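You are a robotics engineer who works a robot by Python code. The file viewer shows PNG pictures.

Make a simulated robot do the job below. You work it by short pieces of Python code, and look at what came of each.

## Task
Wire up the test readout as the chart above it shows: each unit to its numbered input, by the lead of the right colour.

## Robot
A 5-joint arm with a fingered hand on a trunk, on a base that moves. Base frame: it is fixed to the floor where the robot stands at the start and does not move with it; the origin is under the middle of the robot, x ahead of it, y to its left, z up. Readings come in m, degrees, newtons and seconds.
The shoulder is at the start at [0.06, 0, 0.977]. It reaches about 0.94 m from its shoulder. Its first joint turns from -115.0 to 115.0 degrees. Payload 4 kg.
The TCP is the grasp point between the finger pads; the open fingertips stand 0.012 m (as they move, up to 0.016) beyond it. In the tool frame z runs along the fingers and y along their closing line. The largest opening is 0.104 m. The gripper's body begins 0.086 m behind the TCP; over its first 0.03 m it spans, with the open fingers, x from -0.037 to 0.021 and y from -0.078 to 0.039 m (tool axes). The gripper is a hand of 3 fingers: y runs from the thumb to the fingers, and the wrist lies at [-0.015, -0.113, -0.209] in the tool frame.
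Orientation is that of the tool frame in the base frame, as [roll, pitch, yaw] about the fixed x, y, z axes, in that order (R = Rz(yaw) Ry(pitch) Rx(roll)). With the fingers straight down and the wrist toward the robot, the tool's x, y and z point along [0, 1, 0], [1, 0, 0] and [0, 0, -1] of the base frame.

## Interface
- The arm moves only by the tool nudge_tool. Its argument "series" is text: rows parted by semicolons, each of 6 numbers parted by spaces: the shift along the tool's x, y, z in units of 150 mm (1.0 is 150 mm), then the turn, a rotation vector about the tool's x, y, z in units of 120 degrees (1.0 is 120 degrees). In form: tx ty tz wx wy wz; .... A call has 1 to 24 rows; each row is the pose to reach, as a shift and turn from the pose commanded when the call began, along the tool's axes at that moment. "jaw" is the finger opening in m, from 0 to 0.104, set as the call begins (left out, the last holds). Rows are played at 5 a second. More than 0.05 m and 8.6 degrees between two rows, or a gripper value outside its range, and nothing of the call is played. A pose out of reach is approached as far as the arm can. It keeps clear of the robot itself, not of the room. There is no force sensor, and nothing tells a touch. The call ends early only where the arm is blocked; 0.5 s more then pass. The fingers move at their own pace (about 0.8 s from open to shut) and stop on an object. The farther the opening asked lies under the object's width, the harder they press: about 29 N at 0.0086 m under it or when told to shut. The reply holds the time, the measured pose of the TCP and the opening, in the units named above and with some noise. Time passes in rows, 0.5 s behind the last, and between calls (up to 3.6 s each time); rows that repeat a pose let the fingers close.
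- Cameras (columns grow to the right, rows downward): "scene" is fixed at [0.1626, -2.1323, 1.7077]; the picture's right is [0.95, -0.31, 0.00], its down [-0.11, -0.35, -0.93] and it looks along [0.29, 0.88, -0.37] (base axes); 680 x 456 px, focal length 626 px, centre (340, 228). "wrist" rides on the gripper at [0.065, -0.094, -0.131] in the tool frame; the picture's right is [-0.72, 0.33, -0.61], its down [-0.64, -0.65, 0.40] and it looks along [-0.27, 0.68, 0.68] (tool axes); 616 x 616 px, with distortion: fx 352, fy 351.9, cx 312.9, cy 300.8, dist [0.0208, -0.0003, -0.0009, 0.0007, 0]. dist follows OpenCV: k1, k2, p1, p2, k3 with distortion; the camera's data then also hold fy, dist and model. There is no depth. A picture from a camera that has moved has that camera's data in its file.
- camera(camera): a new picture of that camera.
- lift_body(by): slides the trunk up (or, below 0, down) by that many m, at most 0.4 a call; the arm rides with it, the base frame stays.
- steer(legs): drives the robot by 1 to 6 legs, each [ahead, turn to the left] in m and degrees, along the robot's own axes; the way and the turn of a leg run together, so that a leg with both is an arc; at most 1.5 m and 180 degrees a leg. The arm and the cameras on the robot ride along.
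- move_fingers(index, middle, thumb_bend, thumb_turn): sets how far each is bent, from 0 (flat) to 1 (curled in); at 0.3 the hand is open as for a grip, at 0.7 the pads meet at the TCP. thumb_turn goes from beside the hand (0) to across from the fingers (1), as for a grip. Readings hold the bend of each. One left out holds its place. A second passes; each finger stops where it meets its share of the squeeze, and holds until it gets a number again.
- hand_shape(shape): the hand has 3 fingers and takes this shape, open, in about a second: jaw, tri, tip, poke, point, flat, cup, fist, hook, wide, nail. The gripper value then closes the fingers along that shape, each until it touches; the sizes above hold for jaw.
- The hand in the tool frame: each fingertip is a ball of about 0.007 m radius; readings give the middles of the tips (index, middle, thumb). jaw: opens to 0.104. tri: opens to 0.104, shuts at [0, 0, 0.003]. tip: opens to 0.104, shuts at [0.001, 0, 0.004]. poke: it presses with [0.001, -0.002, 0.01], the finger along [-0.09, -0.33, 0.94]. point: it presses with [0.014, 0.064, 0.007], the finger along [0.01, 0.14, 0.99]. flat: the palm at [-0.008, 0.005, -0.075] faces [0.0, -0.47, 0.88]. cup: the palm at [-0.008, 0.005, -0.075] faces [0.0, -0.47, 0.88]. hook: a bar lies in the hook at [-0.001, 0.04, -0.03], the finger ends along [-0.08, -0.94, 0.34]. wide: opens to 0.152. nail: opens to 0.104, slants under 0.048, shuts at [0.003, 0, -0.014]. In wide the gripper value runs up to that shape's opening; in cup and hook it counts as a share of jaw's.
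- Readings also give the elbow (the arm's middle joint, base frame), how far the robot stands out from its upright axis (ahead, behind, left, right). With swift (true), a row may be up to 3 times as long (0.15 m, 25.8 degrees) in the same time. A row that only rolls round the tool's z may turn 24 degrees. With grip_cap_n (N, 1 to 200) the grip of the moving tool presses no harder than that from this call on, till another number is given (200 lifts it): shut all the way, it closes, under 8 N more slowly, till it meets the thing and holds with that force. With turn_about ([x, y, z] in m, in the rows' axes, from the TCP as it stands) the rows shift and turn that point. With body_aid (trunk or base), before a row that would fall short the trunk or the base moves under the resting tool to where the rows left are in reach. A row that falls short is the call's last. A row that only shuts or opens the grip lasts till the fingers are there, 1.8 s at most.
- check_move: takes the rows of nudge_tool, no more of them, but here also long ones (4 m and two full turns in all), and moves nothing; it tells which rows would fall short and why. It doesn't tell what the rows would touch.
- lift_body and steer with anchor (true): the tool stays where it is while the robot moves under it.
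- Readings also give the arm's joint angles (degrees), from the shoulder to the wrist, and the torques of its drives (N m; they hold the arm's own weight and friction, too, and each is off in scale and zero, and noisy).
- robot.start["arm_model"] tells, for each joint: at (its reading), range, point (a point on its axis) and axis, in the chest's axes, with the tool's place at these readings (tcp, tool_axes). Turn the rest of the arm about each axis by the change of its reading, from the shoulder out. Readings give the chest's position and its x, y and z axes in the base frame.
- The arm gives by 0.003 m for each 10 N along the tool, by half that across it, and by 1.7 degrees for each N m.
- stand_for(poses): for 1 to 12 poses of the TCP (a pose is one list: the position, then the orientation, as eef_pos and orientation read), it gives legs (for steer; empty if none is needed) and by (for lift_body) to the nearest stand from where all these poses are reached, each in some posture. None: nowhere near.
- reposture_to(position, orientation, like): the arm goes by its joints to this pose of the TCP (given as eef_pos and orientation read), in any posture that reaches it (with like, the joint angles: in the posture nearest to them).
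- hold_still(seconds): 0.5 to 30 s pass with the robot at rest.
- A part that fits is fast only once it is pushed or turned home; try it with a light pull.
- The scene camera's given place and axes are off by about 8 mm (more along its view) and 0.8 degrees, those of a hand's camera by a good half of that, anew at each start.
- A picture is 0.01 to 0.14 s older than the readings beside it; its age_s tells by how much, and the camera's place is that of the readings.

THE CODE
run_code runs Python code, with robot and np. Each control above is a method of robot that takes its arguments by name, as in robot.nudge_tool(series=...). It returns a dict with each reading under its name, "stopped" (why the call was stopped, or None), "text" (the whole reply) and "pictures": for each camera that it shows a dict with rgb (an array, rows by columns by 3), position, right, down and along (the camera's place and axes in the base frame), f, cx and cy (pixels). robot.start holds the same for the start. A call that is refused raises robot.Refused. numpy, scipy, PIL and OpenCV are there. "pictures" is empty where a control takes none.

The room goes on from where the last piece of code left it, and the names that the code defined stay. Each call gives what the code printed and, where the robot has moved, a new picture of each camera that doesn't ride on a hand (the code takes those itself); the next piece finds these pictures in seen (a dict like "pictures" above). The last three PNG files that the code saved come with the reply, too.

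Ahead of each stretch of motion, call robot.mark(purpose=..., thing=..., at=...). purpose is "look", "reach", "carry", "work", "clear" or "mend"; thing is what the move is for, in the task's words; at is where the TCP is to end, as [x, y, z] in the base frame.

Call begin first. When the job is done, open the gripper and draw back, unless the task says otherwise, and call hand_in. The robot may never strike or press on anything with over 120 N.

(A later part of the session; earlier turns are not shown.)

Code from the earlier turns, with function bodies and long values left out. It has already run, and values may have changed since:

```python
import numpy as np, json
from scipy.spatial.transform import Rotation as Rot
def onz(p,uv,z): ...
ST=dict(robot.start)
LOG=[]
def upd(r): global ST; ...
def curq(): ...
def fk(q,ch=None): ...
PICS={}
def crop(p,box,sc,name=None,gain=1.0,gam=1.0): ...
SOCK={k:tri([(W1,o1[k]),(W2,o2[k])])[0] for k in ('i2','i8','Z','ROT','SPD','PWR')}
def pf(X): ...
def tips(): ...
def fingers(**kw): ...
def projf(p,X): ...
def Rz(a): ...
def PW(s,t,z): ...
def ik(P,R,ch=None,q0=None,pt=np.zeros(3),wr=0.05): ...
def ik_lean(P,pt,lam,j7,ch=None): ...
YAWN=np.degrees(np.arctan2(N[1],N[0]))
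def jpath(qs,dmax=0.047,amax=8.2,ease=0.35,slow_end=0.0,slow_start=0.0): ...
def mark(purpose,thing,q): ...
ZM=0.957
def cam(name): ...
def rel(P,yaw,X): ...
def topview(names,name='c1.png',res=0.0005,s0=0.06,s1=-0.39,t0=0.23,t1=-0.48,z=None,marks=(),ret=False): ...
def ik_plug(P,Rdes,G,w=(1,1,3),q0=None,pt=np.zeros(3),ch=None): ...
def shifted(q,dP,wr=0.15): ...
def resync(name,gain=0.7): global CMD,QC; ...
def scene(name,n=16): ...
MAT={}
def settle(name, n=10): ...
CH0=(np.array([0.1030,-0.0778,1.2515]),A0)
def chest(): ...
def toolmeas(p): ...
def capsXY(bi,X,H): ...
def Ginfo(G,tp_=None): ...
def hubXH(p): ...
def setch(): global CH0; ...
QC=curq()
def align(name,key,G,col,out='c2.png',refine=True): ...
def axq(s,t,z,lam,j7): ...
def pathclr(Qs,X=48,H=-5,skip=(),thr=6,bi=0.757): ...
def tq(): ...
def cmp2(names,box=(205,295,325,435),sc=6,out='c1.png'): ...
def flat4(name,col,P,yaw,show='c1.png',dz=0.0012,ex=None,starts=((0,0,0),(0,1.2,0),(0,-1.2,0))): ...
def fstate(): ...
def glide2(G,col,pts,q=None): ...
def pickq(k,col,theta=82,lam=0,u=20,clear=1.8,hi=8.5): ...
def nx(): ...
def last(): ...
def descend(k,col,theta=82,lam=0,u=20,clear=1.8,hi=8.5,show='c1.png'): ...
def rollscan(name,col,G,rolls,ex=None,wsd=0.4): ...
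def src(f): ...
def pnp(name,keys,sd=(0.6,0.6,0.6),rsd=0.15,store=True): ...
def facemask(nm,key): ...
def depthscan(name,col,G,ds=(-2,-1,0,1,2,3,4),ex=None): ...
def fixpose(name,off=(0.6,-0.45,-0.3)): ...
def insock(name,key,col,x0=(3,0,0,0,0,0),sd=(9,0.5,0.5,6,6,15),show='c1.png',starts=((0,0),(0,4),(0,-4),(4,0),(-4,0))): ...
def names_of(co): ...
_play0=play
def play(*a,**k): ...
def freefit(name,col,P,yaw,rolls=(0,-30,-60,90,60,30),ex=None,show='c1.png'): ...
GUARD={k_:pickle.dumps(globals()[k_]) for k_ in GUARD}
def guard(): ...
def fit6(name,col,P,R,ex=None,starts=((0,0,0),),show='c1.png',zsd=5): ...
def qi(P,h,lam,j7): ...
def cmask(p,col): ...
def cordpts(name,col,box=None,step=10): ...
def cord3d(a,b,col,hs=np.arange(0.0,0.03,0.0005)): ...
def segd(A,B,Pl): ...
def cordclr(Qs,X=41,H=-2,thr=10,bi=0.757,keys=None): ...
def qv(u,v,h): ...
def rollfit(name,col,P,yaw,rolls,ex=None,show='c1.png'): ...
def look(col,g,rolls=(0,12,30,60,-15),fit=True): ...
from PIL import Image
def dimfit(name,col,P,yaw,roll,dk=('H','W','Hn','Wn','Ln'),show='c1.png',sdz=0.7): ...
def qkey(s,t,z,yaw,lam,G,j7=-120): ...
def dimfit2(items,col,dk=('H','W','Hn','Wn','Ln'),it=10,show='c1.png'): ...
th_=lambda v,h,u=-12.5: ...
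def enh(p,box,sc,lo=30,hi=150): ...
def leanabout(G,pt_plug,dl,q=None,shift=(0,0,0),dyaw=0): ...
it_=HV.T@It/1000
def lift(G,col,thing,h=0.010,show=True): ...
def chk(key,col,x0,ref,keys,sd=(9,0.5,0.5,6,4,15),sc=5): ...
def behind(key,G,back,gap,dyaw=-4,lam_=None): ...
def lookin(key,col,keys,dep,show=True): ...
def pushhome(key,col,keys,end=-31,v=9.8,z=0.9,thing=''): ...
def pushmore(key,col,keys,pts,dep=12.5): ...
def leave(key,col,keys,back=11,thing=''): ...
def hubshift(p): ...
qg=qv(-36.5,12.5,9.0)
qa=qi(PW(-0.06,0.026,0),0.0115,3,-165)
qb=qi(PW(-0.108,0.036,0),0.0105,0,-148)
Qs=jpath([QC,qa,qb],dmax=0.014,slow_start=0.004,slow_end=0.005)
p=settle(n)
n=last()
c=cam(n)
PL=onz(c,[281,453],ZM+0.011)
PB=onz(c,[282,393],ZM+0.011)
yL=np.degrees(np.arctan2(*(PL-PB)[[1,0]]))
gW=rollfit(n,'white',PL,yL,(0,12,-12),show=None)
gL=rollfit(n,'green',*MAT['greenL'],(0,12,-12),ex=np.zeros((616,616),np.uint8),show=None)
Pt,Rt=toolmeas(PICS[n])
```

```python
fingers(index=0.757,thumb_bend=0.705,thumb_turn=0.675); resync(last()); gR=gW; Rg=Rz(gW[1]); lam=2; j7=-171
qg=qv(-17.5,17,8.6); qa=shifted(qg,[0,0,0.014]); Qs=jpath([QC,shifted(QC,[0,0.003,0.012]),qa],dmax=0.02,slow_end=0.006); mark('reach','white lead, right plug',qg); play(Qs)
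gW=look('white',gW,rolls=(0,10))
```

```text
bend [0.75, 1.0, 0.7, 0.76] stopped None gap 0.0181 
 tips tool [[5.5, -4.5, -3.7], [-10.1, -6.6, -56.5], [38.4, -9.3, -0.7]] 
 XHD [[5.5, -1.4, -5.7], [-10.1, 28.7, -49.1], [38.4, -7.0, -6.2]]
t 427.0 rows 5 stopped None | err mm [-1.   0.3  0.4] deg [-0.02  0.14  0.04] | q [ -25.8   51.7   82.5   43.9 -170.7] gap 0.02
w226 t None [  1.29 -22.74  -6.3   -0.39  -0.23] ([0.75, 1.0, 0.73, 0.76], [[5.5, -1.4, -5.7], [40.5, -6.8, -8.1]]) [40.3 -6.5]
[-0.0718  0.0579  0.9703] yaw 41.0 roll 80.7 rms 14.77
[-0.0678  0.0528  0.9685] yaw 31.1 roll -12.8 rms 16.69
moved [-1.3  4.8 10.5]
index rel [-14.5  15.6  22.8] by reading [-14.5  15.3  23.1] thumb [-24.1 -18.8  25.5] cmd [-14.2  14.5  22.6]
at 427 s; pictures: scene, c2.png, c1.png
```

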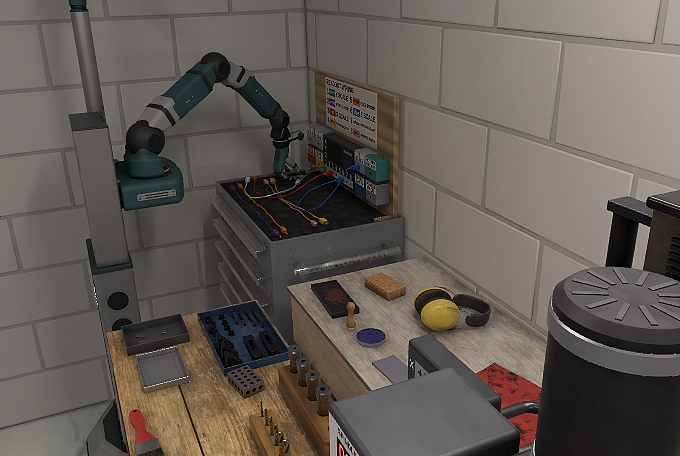

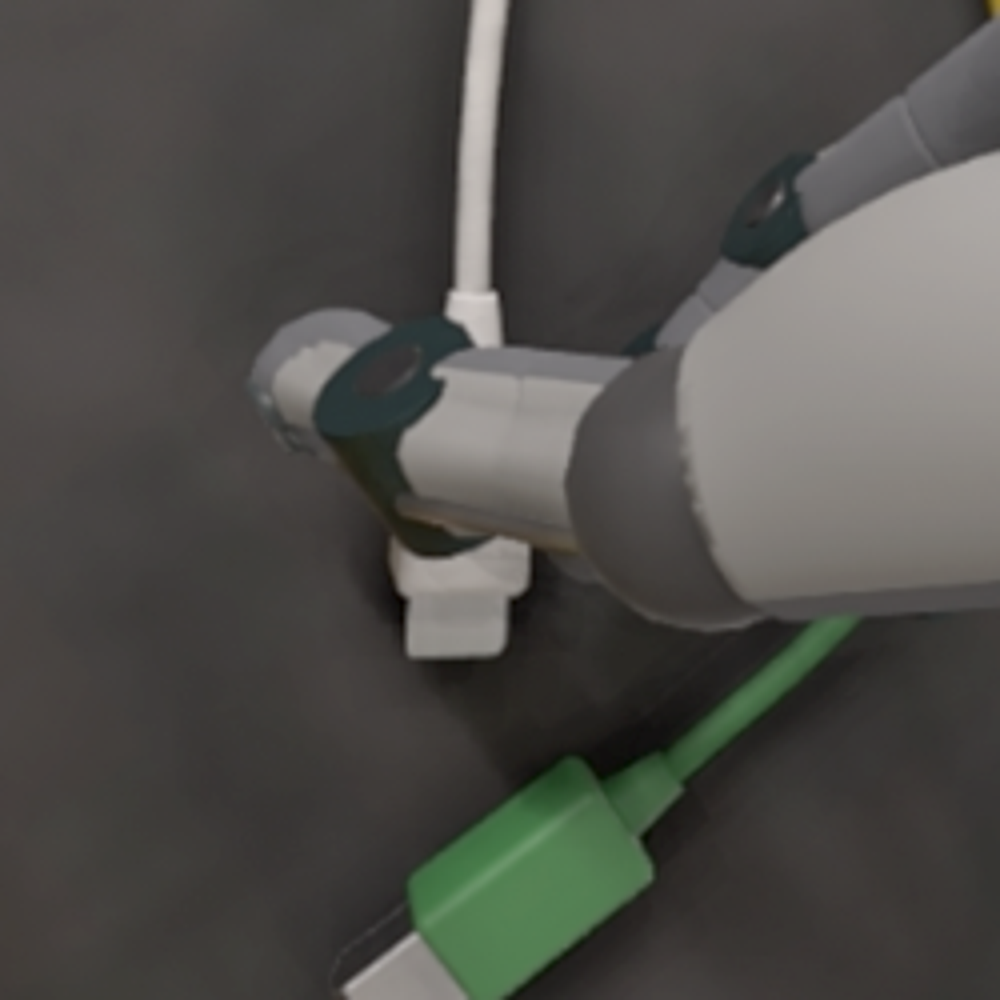

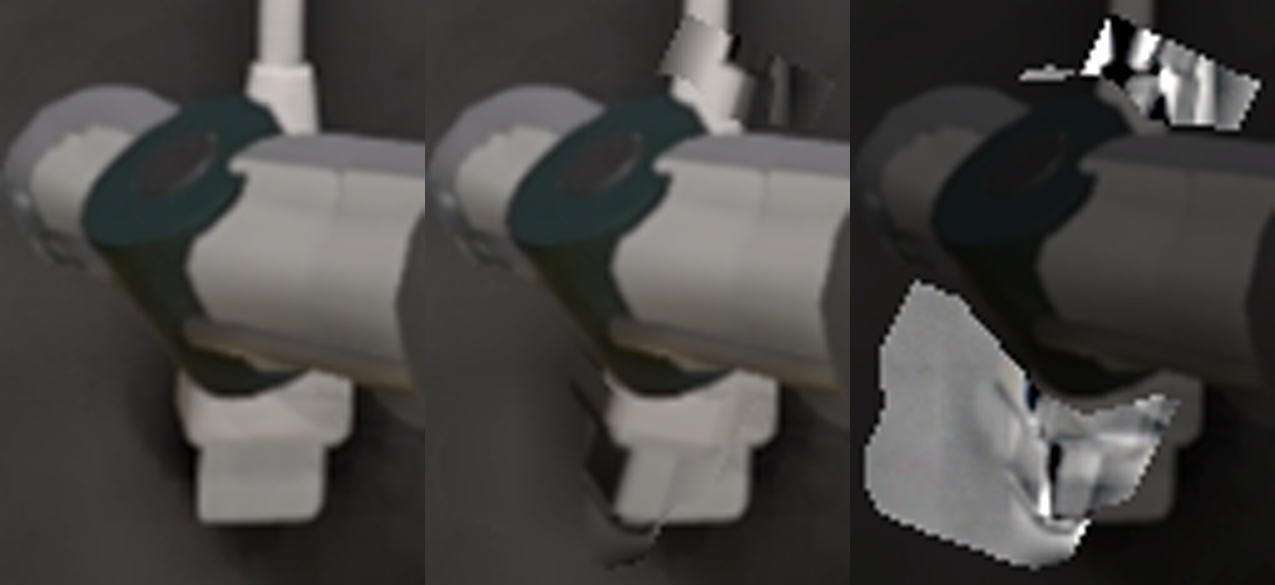

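```python
n=last(); c=cam(n); PL=onz(c,[264.5,378],ZM+0.012); PB=onz(c,[268.5,304],ZM+0.010); yL=np.degrees(np.arctan2(*(PL-PB)[[1,0]]))
gW=rollfit(n,'white',PL,yL,(0,10),show=None); gR=gW; Rg=Rz(gW[1]); resync(n); fingers(thumb_bend=0.705,thumb_turn=0.635)
q0=qv(-15,16.8,8.8); P0_=fk(q0)[0]+fk(q0)[1]@it_; a=pf(P0_); print(a)
pts=[(0.007,-0.008),(0.013,-0.017),(0.018,-0.027),(0.021,-0.036)]
Qs=jpath([QC,shifted(q0,[0,0,0.009]),q0],dmax=0.008)+[qi(PW(a[0]+ds,a[1]+dt,0),0.0088,lam,j7) for ds,dt in pts]; print(pathclr(Qs,44,-5,thr=6,skip=('whiteR',)),cordclr(Qs,44,-5,thr=10))
mark('mend','white lead, right plug',Qs[-1]); play(Qs); n=nx(); p=settle(n); crop(p,(150,230,400,480),3,'c2.png',gam=0.7); print(fstate())
```

```text
[-0.0751  0.0621  0.9672] yaw 54.6 roll -0.9 rms 13.22
[-0.075   0.062   0.9672] yaw 54.3 roll -0.7 rms 13.23
bend [0.75, 1.0, 0.74, 0.73] stopped None gap 0.0251 
 tips tool [[5.5, -4.5, -3.7], [-10.1, -6.6, -56.5], [44.9, -9.4, -4.3]] 
 XHD [[5.5, -1.4, -5.7], [-10.1, 28.7, -49.1], [44.9, -4.9, -9.1]]
[-0.0975  0.0596  0.9687]
[(2.0, 'idx1', 'mat', 3), (2.3, 'th1', 'mat', 3), (2.8, 'idx2', 'mat', 3)] []
t 430.0 rows 8 stopped None | err mm [-1.1 -0.5 -0.1] deg [ 0.04 -0.1   0.01] | q [ -22.1   53.3   82.1   42.5 -171. ] gap 0.025
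settled after 4
([0.75, 1.0, 0.74, 0.73], [[5.5, -1.4, -5.7], [44.9, -4.9, -9.1]])
at 430 s; pictures: scene, c2.png
```

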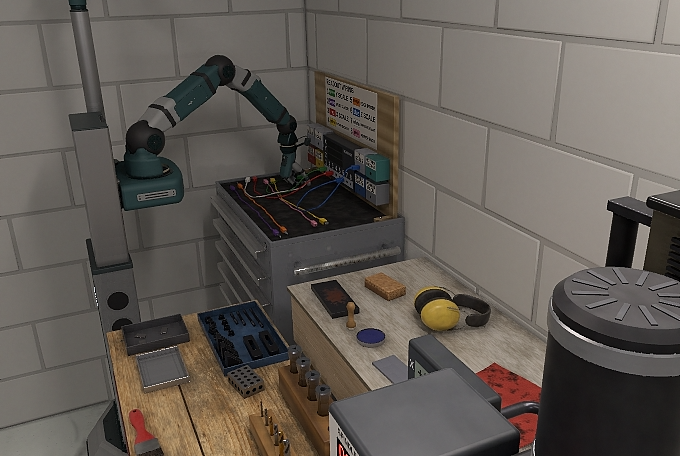

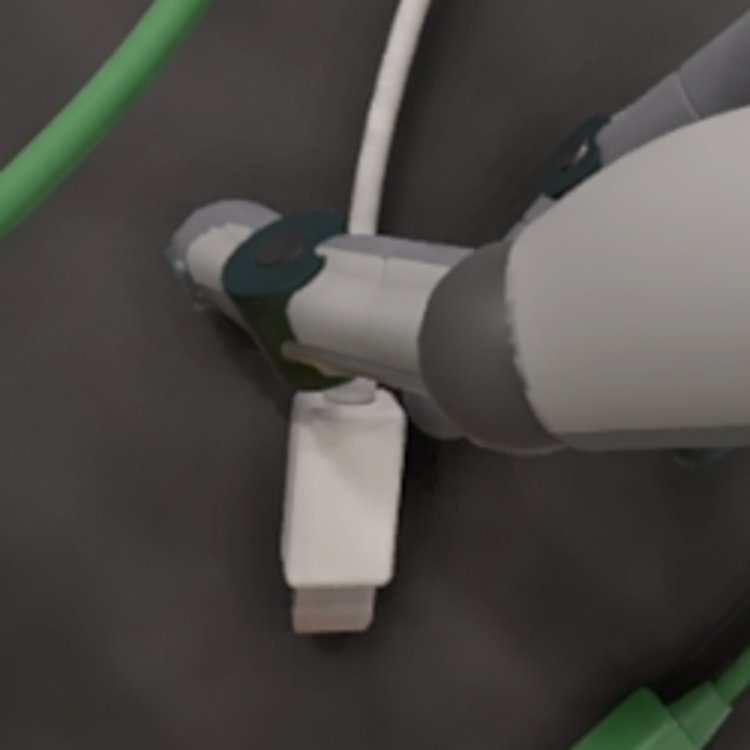

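```python
n=last(); c=cam(n); PL=onz(c,[263,425],ZM+0.012); PB=onz(c,[266,362],ZM+0.012); yL=np.degrees(np.arctan2(*(PL-PB)[[1,0]]))
gW=rollfit(n,'white',PL,yL,(0,10),show=None)
topview(['w225','w226',n],'c1.png',res=0.0005,s0=0.0,s1=-0.37,t0=0.2,t1=-0.2); c=scene('s_a'); crop(c,(215,160,375,235),7,'c2.png',gam=0.7);
```

```text
[-0.0467  0.0358  0.9674] yaw 49.9 roll 2.8 rms 10.04
[-0.0469  0.036   0.9673] yaw 49.7 roll 2.3 rms 10.06
at 430 s; pictures: c1.png, c2.png
```

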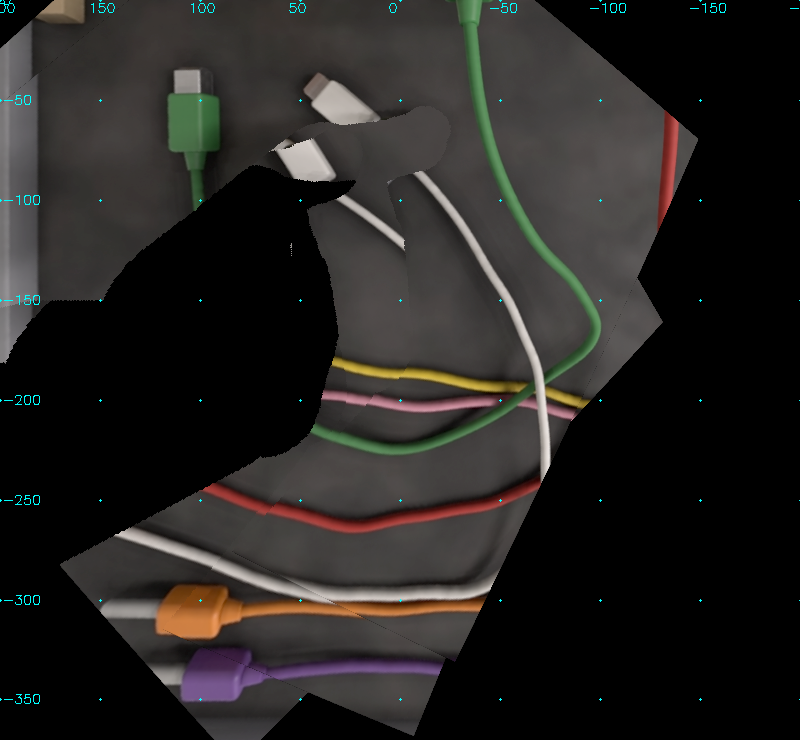

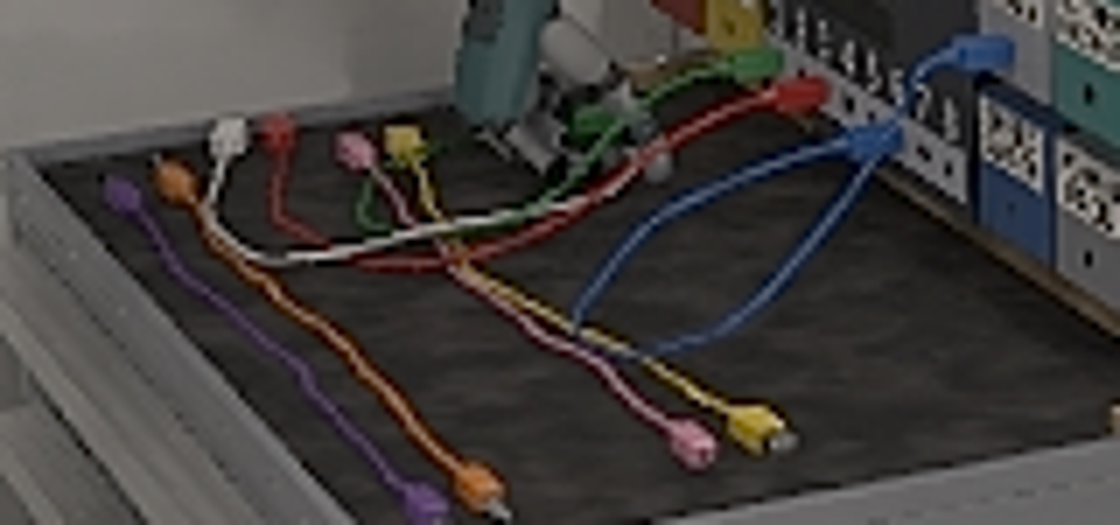

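```python
resync(last()); MAT['whiteR']=(gW[0],gW[1]); MAT['whiteL']=(PW(-.249,.168,ZM+.007),YAWN+72); MAT['redL']=(PW(-.226,.166,ZM+.007),YAWN+84)
qg=pickq('whiteR','white',theta=85,u=20,lam=5,clear=1.3); print(qg.round(1),pathclr([qg],40,-6,thr=14,skip=('whiteR',)),cordclr([qg],40,-6,thr=15))
print([c_[0] for c_ in capsXY(0.757,40,-6)],[ (c_[0],np.round(c_[1]),np.round(c_[2]),c_[3]) for c_ in capsXY(0.757,40,-6) if c_[0][:2] not in('id','th')])
qa=shifted(qg,[0,0,0.018])
vi=[shifted(QC,[-0.005,0.004,0.03]),axq(-.15,.02,1.055,2,-130),axq(-.17,.02,1.075,3,0),axq(-.145,.02,1.06,5,115),shifted(qg,[-0.01,0,0.045]),qa]
Qs=jpath([QC]+vi,dmax=0.03,slow_start=0.01,slow_end=0.01,amax=8.4); print(len(Qs),pathclr(Qs,40,-5,thr=14,skip=('whiteR',)),cordclr(Qs,40,-5,thr=15))
```

```text
[-20.5  52.2  85.3  37.5 155.5] [(1.7, 'idx1', 'mat', 0), (1.8, 'idx2', 'mat', 0), (3.1, 'th1', 'mat', 0), (4.5, 'mid3', 'mat', 0), (5.3, 'mid2', 'mat', 0), (6.9, 'idx3', 'mat', 0)] [(-2.3, 'palmI', 'green i1', 0), (-0.8, 'idx3', 'green i1', 0)]
['idx1', 'idx2', 'idx3', 'th1', 'th2', 'th3', 'mid2', 'mid3', 'palmI', 'palmM', 'flange', 'wrist', 'cam', 'stalk'] [('mid2', array([-13.,  15., -33.]), array([-17.,  36., -15.]), 9), ('mid3', array([-17.,  36., -15.]), array([-18.,  75., -49.]), 9.8), ('palmI', array([ 10.,  70., -52.]), array([   3.,   35., -115.]), 14), ('palmM', array([-18.,  75., -52.]), array([ -22.,   38., -115.]), 15), ('flange', array([ -15.,   35., -140.]), array([ -15.,   35., -200.]), 33), ('wrist', array([ -15.,   35., -235.]), array([ -15.,   35., -236.]), 46), ('cam', array([  62.,    4., -172.]), array([  64.,    4., -180.]), 14), ('stalk', array([  15.,   25., -155.]), array([  55.,    8., -168.]), 6)]
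44 [(7.1, 'th1', 'mat', 0), (8.2, 'idx1', 'mat', 0), (8.9, 'idx2', 'mat', 0), (13.6, 'mid3', 'mat', 0)] [(7.6, 'idx3', 'green i1', 43), (9.1, 'th1', 'green i1', 2), (10.4, 'palmI', 'green i1', 43)]
at 430 s; pictures: none, as the robot has not moved
```

```python
qg=pickq('whiteR','white',theta=85,u=20,lam=3.5,clear=1.3); qa=shifted(qg,[0,0,0.016]); vi[-2:]=[shifted(qg,[-0.01,0.003,0.045]),qa]
Qs=jpath([QC]+vi,dmax=0.03,slow_start=0.01,slow_end=0.01,amax=8.4); mark('reach','white lead, right plug',qg); play(Qs,quiet=True); fingers(index=0.757,thumb_bend=0.705,thumb_turn=0.675)
n=nx(); p=settle(n); G,MAT['whiteR']=flat4(n,'white',*MAT['whiteR'],show=None); crop(p,(0,0,616,616),1.4,'c1.png',gam=0.7);
```

```text
bend [0.75, 1.0, 0.74, 0.76] stopped None gap 0.0206 
 tips tool [[5.5, -4.5, -3.7], [-10.1, -6.6, -56.5], [40.2, -9.5, -1.5]] 
 XHD [[5.5, -1.4, -5.7], [-10.1, 28.7, -49.1], [40.2, -6.7, -6.9]]
flat [-0.0452  0.0362] yaw 46.7 moved [ 1.3 -0.9] -3.2 rms 15.1
theta 88.1 nose down 3.4 left side down -1.6 front XHD [ 19.4 -22.1  14.2] index [-21.4  15.1  18.3] thumb [-17.3 -19.7  20.7]
at 441 s; pictures: scene, c1.png
```

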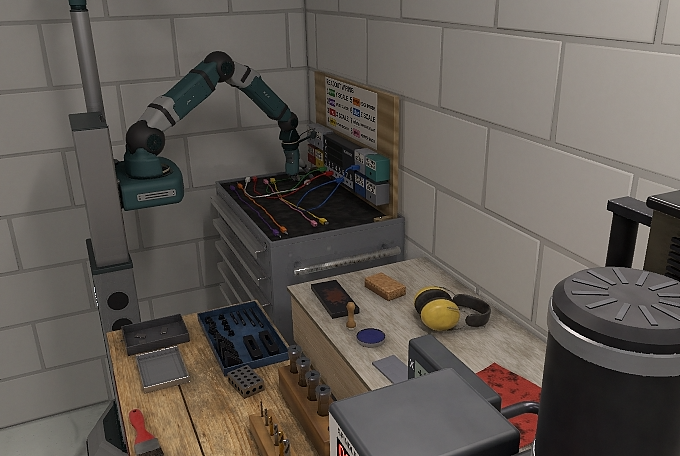

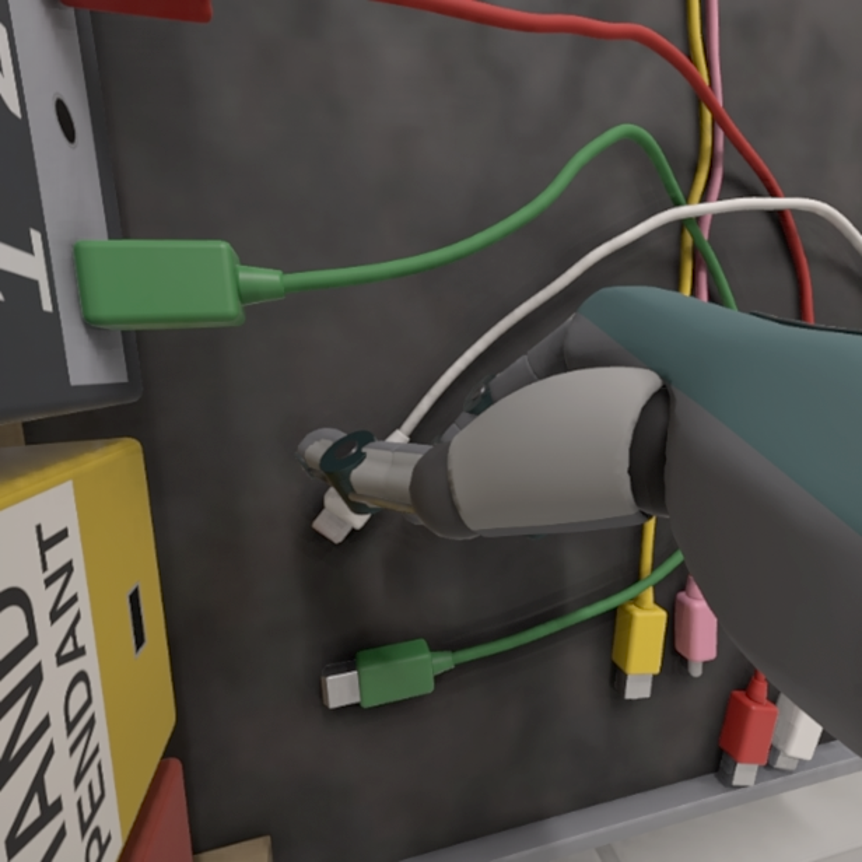

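```python
def grip(k,col,turn,G,wait=0.6):
    fingers(thumb_bend=0.705,thumb_turn=turn); upd(robot.hold_still(seconds=wait)); n=nx(); p=settle(n); print(fstate(),tq(),hubXH(p))
    Pt,Rt=toolmeas(p); return flat4(n,col,Pt+Rt@(G[0]+G[1]@[-0.001,0.0025,0]),MAT[k][1],show=None)[0]
G=descend('whiteR','white',theta=85,lam=3.5,u=20.5,clear=1.3,hi=8.3,show=None)
Gm=grip('whiteR','white',0.783,G); G=lift(Gm,'white','white lead, right plug')
```

```text
[-20.8  53.   83.3  40.2 159.1] [(0.9, 'idx1', 'whiteR', 2), (1.5, 'idx1', 'mat', 3), (2.0, 'idx2', 'mat', 3), (2.2, 'th1', 'mat', 3), (2.2, 'th1', 'whiteR', 3)]
t 442.0 rows 4 stopped None | err mm [-0.4 -0.5  2. ] deg [ 0.07 -0.15  0.18] | q [-20.8  52.7  83.6  40.  158.9] gap 0.0206
[  1.11 -22.38  -6.    -0.37  -0.2 ] ([0.75, 1.0, 0.74, 0.76], [[5.5, -1.4, -5.7], [40.2, -6.7, -6.9]])
settled after 2
flat [-0.0464  0.0368] yaw 47.7 moved [-0.4  1.3] 1.0 rms 13.5
theta 84.2 nose down 3.3 left side down -1.6 front XHD [ 18.6 -23.1  -0.9] index [-20.5  15.4   3.1] thumb [-18.8 -19.6   5.5]
[40.3 -5.7]
bend [0.75, 1.0, 0.72, 0.81] stopped None gap 0.0128 
 tips tool [[5.6, -4.2, -4.3], [-10.1, -6.6, -56.5], [32.9, -6.7, -1.5]] 
 XHD [[5.6, -0.8, -6.0], [-10.1, 28.7, -49.1], [32.9, -4.4, -5.2]]
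([0.75, 1.0, 0.75, 0.8], [[5.0, -0.9, -6.7], [35.3, 2.4, -4.8]]) [  0.97 -22.28  -6.25  -0.23  -0.2 ] [34.2 -2.3]
flat [-0.0477  0.0362] yaw 44.1 moved [-0.5 -1.8] -3.6 rms 13.6
theta 87.8 nose down 3.4 left side down -1.5 front XHD [ 18.1 -21.5  -1.2] index [-20.4  14.    3.9] thumb [-24.7 -16.2   2.6]
t 445.1 rows 4 stopped None | err mm [ 0.  -1.1  0.6] deg [ 0.11 -0.18  0.18] | q [-20.8  51.6  83.9  40.8 158.9] gap 0.0167
([0.75, 1.0, 0.77, 0.79], [[5.5, -1.2, -5.3], [37.1, 3.8, -4.7]]) hub [35.7 -1.7] slip [[-1.9, 2.5], [-2.4, -4.7]]
fit3 [-2.1 -4.8 -0.6  4.7  1.5  2.5] sd [0.1 0.1 0.2 1.  0.9 0.3] rms 14.14 [(np.float64(14.15), [4.8, 3.3, 3.0]), (np.float64(14.18), [1.4, 0.6, 2.3])]
theta 85.2 nose down 4.8 left side down -6.3 front XHD [ 22.1 -19.4  -0.1] index [-17.2  18.4   1.7] thumb [-24.7 -12.7   3.9]
at 445 s; pictures: scene, c2.png
```

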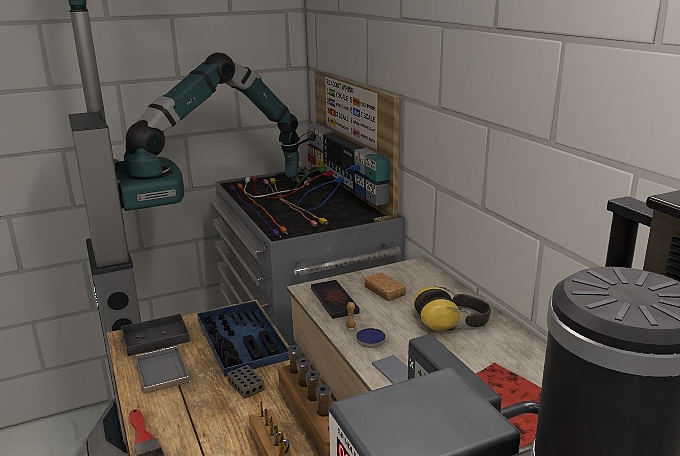

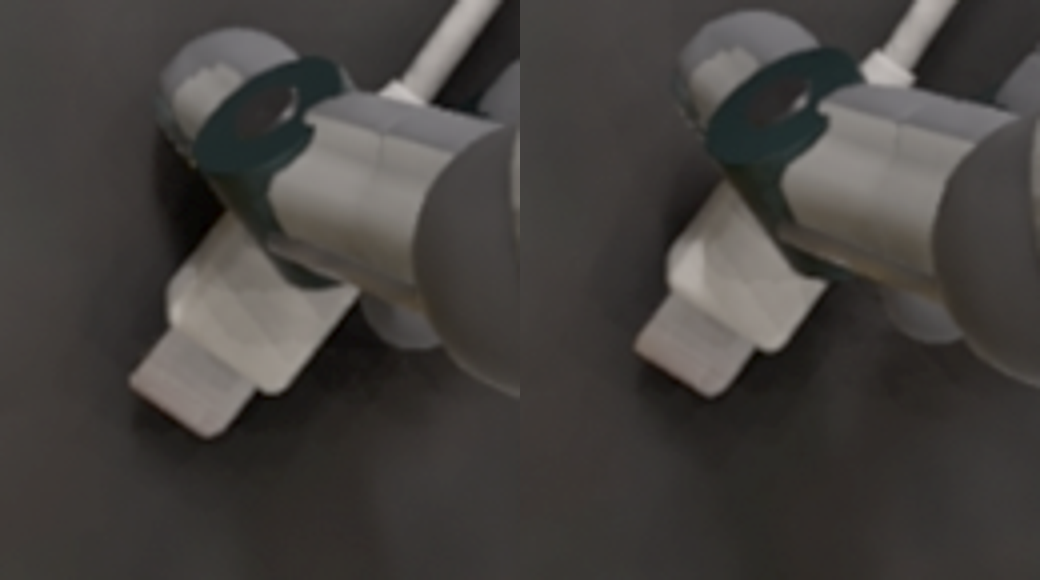

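```python
print('start',pf(np.zeros(3)),'now',pf(np.r_[ST['robot x, y, heading'][:2],0]),ST['robot x, y, heading'],robot.start['stands out'] if 'stands out' in robot.start else None)
for r in LOG[:12]: print(r.get('time_s'),r.get('robot x, y, heading'),r.get('stands out'),r.get('stopped'))
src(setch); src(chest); print(CH0)
c=scene('s_a'); crop(c,(0,330,260,456),5,'c1.png',gam=0.7)
for uv in ((2,427),(50,415),(100,402)): print(pf(onz(c,uv,0.0)))
```

```text
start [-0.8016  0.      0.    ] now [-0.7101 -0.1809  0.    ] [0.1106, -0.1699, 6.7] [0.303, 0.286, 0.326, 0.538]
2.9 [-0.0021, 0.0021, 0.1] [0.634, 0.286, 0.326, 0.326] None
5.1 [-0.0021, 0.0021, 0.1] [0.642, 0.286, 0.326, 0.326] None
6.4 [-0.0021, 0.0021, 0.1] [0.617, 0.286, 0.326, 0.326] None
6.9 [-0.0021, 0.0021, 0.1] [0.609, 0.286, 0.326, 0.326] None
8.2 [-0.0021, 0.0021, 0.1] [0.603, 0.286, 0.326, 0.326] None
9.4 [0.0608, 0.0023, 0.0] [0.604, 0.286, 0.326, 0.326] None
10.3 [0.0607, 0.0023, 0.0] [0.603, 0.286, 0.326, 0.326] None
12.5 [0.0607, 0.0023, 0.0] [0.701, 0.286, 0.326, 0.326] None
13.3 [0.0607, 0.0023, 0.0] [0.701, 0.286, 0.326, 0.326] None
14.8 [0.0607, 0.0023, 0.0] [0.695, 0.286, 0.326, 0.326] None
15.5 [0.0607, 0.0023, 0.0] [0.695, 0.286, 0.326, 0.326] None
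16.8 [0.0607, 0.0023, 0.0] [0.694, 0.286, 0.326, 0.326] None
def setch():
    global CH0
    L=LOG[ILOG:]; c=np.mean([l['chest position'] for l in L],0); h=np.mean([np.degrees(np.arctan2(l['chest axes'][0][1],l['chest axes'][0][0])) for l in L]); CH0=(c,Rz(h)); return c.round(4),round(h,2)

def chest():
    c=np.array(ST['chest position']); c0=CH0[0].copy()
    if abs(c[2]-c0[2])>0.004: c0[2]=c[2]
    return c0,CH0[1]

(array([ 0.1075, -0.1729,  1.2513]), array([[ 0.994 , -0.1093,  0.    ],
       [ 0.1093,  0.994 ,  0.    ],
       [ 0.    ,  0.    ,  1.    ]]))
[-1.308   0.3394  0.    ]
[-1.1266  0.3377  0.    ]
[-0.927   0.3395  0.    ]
at 445 s; pictures: c1.png
```

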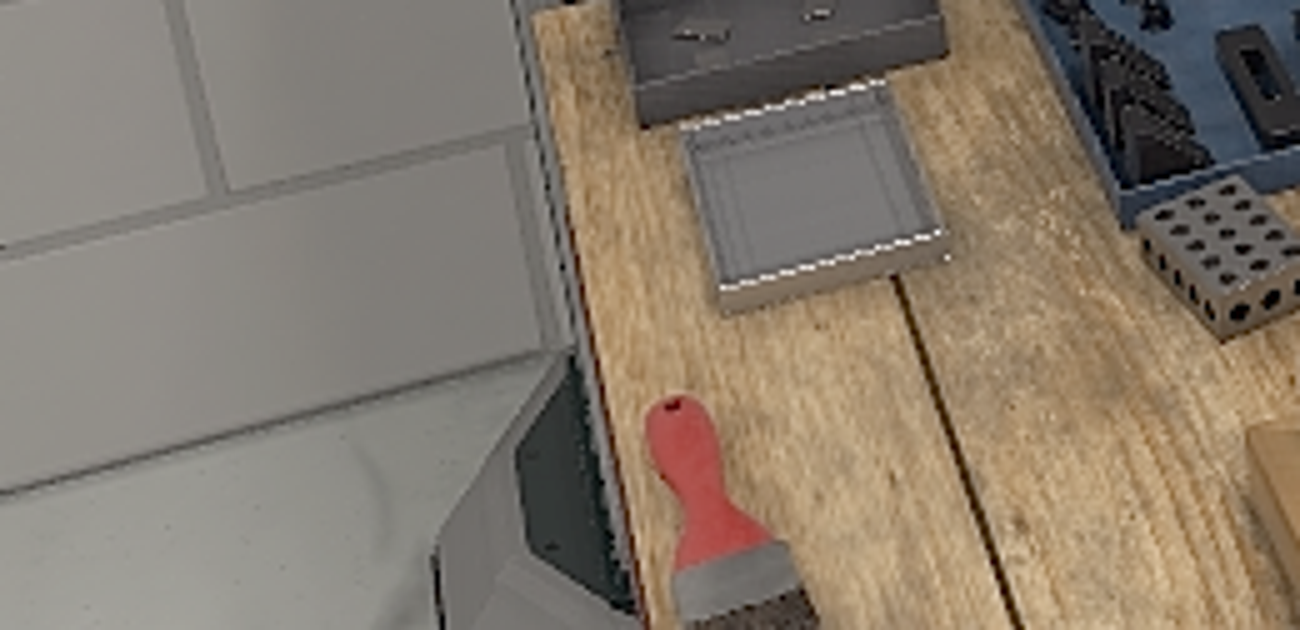

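```python
robot.mark(purpose='mend',thing='stand for input 7',at=[round(float(v),4) for v in PW(-0.15,0.04,1.13)])
fingers(index=0.757,thumb_bend=0.705,thumb_turn=0.675)
Qs=jpath([QC,shifted(QC,[-0.003,0.003,0.04]),axq(-.13,-.02,1.10,2,152),axq(-.18,-.10,1.135,0,150)],dmax=0.04,slow_start=0.012); print(pathclr(Qs,40,-5,thr=10,skip=('whiteR',))); play(Qs)
r=upd(robot.steer(legs=[[-0.2,-38],[-0.2,38],[0.368,0]])); print(r['stopped'],r['time_s'],r['robot x, y, heading'],pf(np.r_[r['robot x, y, heading'][:2],0]),r['chest position'],curq())
```

```text
bend [0.75, 1.0, 0.74, 0.76] stopped None gap 0.0203 
 tips tool [[5.5, -4.1, -3.5], [-10.1, -6.6, -56.5], [40.2, -8.6, -3.2]] 
 XHD [[5.5, -1.2, -5.3], [-10.1, 28.7, -49.1], [40.2, -4.9, -7.7]]
[]
t 448.4 rows 8 stopped None | err mm [-0.3  0.1  1.3] deg [ 0.02 -0.11 -0.05] | q [-10.   23.6 102.   54.3 150.1] gap 0.0204
None 454.6 [0.0898, -0.0432, 6.3] [-0.717  -0.0527  0.    ] [0.0889, -0.0454, 1.2513] [ -9.9  23.7 101.9  54.4 150.1]
at 455 s; pictures: scene
```

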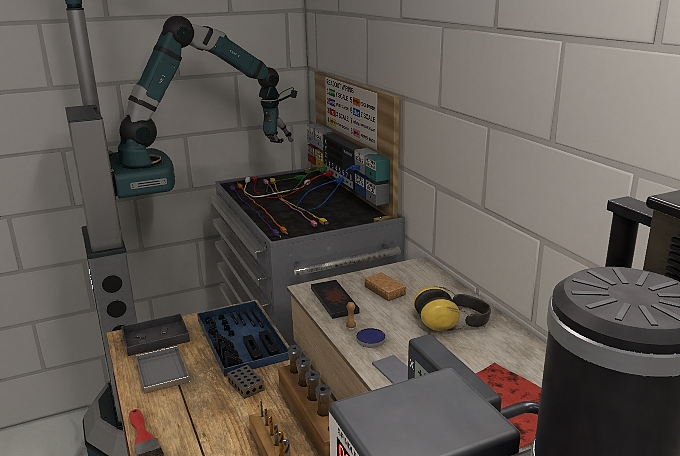

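```python
print(list(GUARD)); ILOG=len(LOG)-1
for _ in range(4): upd(robot.hold_still(seconds=0.5))
print(setch()); CMD=fk(QC); n=nx(); p=settle(n); Pt,Rt=toolmeas(p); print((Pt-CMD[0])*1000,Rot.from_matrix(Rt@CMD[1].T).as_rotvec(degrees=True))
c=cam(n); print({k:projf(c,SOCK[k])[0].round() for k in ('X','Y','EDG','HND','i2','i4','i5')}); crop(p,(0,0,616,616),1.5,'c1.png',gam=0.7);
```

```text
['AT', 'AX', 'AXP', 'CAMP', 'CAMP0', 'CAMR', 'CAMR0', 'HV', 'N', 'T', 'P0', 'PT', 'Q0', 'R0', 'RI', 'RNG', 'X0', 'YAWN', 'ZM', 'SS', 'CM', 'JI', 'TP0', 'TW']
(array([ 0.0879, -0.0448,  1.2507]), np.float64(6.43))
settled after 7
[ 0.638 -0.371  0.3  ] [-0.0123  0.0673 -0.1531]
{'X': array([  6., 583.]), 'Y': array([-41., 409.]), 'EDG': array([ 71., 483.]), 'HND': array([ 43., 364.]), 'i2': array([  3., 206.]), 'i4': array([-26.,  98.]), 'i5': array([-42.,  40.])}
at 457 s; pictures: scene, c1.png
```

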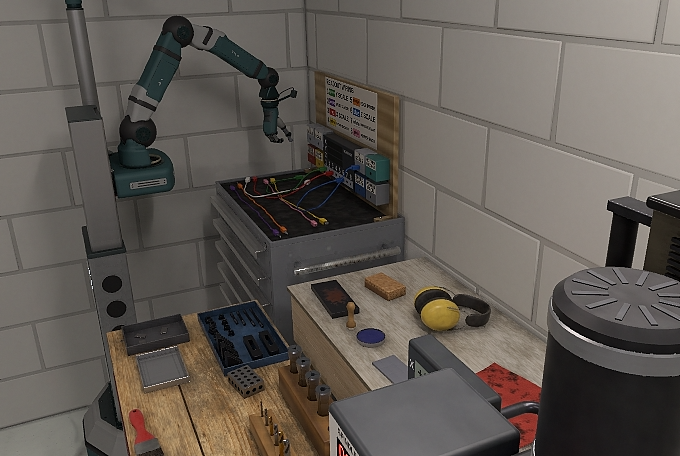

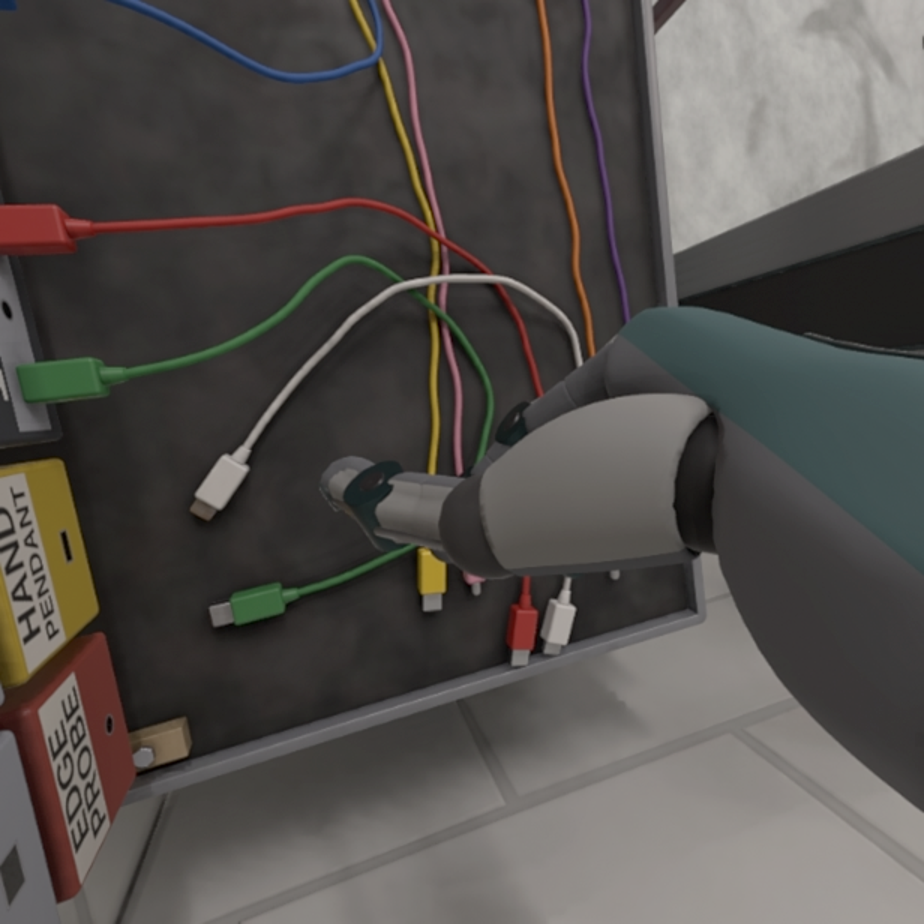

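```python
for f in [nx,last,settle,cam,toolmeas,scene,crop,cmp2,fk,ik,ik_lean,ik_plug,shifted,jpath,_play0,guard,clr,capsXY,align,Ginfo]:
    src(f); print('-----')
print(last(), QC, pf(fk(QC)[0]))
Image.fromarray(PICS[last()]['rgb']).save('c1.png')
```

```text
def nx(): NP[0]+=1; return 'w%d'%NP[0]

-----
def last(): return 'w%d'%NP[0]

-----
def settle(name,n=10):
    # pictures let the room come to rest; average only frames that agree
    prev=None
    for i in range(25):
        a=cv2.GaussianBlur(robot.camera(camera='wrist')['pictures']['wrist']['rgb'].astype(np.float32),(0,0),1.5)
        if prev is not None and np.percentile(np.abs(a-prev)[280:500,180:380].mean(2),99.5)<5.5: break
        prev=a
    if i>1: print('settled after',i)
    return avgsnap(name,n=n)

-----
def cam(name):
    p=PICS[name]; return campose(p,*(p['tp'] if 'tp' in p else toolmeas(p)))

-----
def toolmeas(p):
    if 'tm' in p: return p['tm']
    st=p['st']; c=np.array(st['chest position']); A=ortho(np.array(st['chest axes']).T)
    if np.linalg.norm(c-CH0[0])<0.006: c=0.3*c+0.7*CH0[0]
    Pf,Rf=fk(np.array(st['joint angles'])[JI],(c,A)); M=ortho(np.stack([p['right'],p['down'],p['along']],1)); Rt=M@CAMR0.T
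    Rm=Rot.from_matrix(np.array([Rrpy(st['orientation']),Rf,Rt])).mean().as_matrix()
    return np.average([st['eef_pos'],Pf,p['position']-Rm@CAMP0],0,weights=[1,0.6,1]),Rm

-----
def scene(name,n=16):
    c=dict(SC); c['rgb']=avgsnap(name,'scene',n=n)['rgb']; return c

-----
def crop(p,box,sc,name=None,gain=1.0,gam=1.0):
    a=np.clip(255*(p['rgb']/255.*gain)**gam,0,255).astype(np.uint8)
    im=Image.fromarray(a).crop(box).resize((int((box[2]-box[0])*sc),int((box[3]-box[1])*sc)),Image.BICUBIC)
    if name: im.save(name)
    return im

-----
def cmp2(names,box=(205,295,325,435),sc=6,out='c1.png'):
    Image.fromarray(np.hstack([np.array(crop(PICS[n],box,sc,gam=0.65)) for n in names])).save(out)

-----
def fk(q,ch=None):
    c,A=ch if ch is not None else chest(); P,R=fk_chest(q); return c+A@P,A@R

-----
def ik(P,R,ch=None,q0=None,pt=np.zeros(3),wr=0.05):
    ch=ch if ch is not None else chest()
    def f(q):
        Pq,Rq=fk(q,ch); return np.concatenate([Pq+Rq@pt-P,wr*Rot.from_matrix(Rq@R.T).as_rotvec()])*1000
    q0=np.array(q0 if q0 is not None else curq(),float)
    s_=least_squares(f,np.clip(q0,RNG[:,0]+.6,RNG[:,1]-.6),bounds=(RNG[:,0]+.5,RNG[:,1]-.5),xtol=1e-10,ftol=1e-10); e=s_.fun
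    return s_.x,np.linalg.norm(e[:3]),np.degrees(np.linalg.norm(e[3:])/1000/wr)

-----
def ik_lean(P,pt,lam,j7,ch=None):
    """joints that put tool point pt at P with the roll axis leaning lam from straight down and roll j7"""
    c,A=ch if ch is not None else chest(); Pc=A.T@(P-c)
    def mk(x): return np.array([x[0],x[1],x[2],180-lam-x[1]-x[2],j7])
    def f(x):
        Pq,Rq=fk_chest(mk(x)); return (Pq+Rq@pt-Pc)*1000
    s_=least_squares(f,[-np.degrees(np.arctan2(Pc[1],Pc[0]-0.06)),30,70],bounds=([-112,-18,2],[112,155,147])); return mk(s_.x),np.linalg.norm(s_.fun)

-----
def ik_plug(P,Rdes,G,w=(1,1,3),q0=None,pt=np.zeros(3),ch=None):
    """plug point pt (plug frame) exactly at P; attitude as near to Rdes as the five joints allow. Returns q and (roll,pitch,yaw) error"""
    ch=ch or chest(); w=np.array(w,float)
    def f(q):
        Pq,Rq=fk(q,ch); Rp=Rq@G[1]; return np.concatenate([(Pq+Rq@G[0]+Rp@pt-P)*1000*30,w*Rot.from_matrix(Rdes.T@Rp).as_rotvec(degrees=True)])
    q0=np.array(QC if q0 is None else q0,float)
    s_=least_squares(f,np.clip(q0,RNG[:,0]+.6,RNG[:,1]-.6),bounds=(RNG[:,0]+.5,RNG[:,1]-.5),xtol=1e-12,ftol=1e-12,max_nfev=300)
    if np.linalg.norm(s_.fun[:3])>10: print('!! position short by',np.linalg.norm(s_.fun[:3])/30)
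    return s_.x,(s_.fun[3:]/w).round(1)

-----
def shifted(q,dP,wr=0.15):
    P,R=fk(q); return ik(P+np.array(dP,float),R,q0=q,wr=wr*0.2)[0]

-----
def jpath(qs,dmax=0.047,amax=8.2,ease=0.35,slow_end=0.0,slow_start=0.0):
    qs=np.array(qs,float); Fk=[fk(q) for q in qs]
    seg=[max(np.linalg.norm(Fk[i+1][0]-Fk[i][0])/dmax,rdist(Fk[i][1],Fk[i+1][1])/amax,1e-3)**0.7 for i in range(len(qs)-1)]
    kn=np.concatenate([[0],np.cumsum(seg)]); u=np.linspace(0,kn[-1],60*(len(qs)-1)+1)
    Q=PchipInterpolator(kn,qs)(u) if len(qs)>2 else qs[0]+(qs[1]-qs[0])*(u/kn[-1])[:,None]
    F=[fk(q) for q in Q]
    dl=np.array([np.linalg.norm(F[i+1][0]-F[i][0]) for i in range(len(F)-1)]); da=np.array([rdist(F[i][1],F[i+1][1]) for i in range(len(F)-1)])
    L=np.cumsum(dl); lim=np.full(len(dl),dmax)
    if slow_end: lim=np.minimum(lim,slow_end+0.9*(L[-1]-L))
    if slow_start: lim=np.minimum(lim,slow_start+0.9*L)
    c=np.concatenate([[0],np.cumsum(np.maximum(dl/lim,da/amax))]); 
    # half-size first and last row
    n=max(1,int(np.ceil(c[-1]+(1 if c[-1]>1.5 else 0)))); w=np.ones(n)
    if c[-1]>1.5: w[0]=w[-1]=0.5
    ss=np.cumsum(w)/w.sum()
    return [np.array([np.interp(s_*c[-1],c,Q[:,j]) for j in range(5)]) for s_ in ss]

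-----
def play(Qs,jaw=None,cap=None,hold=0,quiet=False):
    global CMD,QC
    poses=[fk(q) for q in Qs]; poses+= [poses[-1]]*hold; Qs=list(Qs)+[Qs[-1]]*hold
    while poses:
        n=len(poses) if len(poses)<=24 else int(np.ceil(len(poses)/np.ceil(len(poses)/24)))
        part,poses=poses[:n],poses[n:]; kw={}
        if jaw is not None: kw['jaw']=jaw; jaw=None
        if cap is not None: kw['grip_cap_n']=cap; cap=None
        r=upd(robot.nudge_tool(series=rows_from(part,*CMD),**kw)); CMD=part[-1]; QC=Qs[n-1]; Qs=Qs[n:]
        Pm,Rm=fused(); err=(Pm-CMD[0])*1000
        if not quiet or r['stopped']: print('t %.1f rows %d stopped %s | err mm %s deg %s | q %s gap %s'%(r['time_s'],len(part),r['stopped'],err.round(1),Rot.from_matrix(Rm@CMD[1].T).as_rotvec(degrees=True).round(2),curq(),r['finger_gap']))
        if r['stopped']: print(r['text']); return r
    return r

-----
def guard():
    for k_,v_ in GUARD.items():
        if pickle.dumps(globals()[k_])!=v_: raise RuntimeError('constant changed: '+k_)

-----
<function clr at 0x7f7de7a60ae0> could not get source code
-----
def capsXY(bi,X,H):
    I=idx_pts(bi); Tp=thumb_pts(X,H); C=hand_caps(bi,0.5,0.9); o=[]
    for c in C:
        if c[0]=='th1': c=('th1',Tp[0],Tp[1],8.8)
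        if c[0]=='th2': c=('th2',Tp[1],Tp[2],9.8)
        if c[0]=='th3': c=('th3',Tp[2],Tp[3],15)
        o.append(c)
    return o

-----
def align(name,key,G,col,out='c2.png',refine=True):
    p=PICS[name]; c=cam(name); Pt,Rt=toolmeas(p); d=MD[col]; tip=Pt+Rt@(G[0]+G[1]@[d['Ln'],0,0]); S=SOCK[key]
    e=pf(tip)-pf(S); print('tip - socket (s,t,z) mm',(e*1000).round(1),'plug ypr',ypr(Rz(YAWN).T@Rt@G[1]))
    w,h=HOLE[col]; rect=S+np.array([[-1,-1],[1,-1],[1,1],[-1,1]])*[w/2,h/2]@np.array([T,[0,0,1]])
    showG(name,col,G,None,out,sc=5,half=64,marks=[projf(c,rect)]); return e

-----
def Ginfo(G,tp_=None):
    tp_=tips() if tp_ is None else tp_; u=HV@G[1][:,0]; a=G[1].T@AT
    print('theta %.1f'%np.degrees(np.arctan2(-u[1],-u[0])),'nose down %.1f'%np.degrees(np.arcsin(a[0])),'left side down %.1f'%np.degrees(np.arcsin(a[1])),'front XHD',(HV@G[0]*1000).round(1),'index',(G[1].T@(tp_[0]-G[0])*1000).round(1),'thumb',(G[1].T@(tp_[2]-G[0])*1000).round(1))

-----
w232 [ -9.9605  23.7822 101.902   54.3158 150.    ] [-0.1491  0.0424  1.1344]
at 457 s; pictures: c1.png
```

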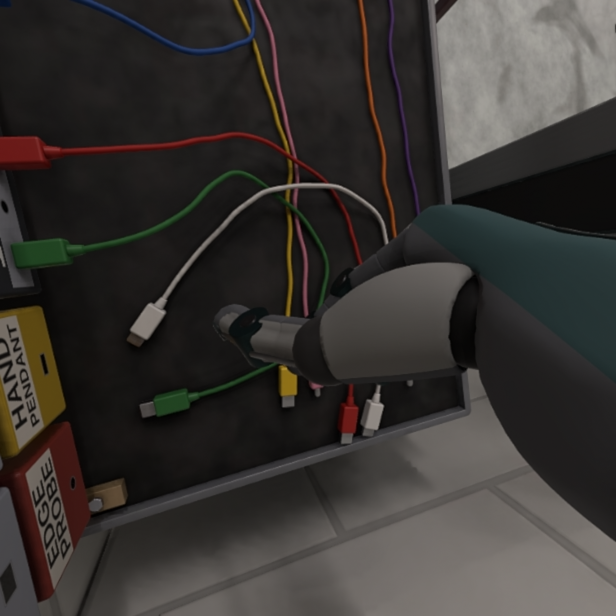

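```python
print(len(LOG)-ILOG)
n=nx(); p=settle(n); print(n)
try:
    pnp(n,['HND','EDG','i2'],sd=(3,3,3),rsd=0.5,store=False)
except Exception as e: print('pnp fail',e)
G,m=flat4(n,'white',*MAT['whiteR'],show='c2.png')
sc_=scene('s_%s'%n); crop(sc_,(330,130,680,400),3,'c1.png',gam=0.7)
topview([n],'c3.png',res=0.0005,t0=0.23,t1=-0.25)
```

```text
5
w233
pnp [ 0.11 -0.29  0.83 -0.01 -0.07  0.01] res px [ 0.08 -0.02 -0.05  0.01 -0.04  0.01]
flat [-0.0463  0.0358] yaw 47.4 moved [-0.7 -0.8] -0.3 rms 13.3
theta 82.6 nose down -0.0 left side down 0.0 front XHD [ 70.6 -74.4 167.5] index [-64.2  73.8 172.8] thumb [-64.9  38.9 175.3]
at 457 s; pictures: c2.png, c1.png, c3.png
```

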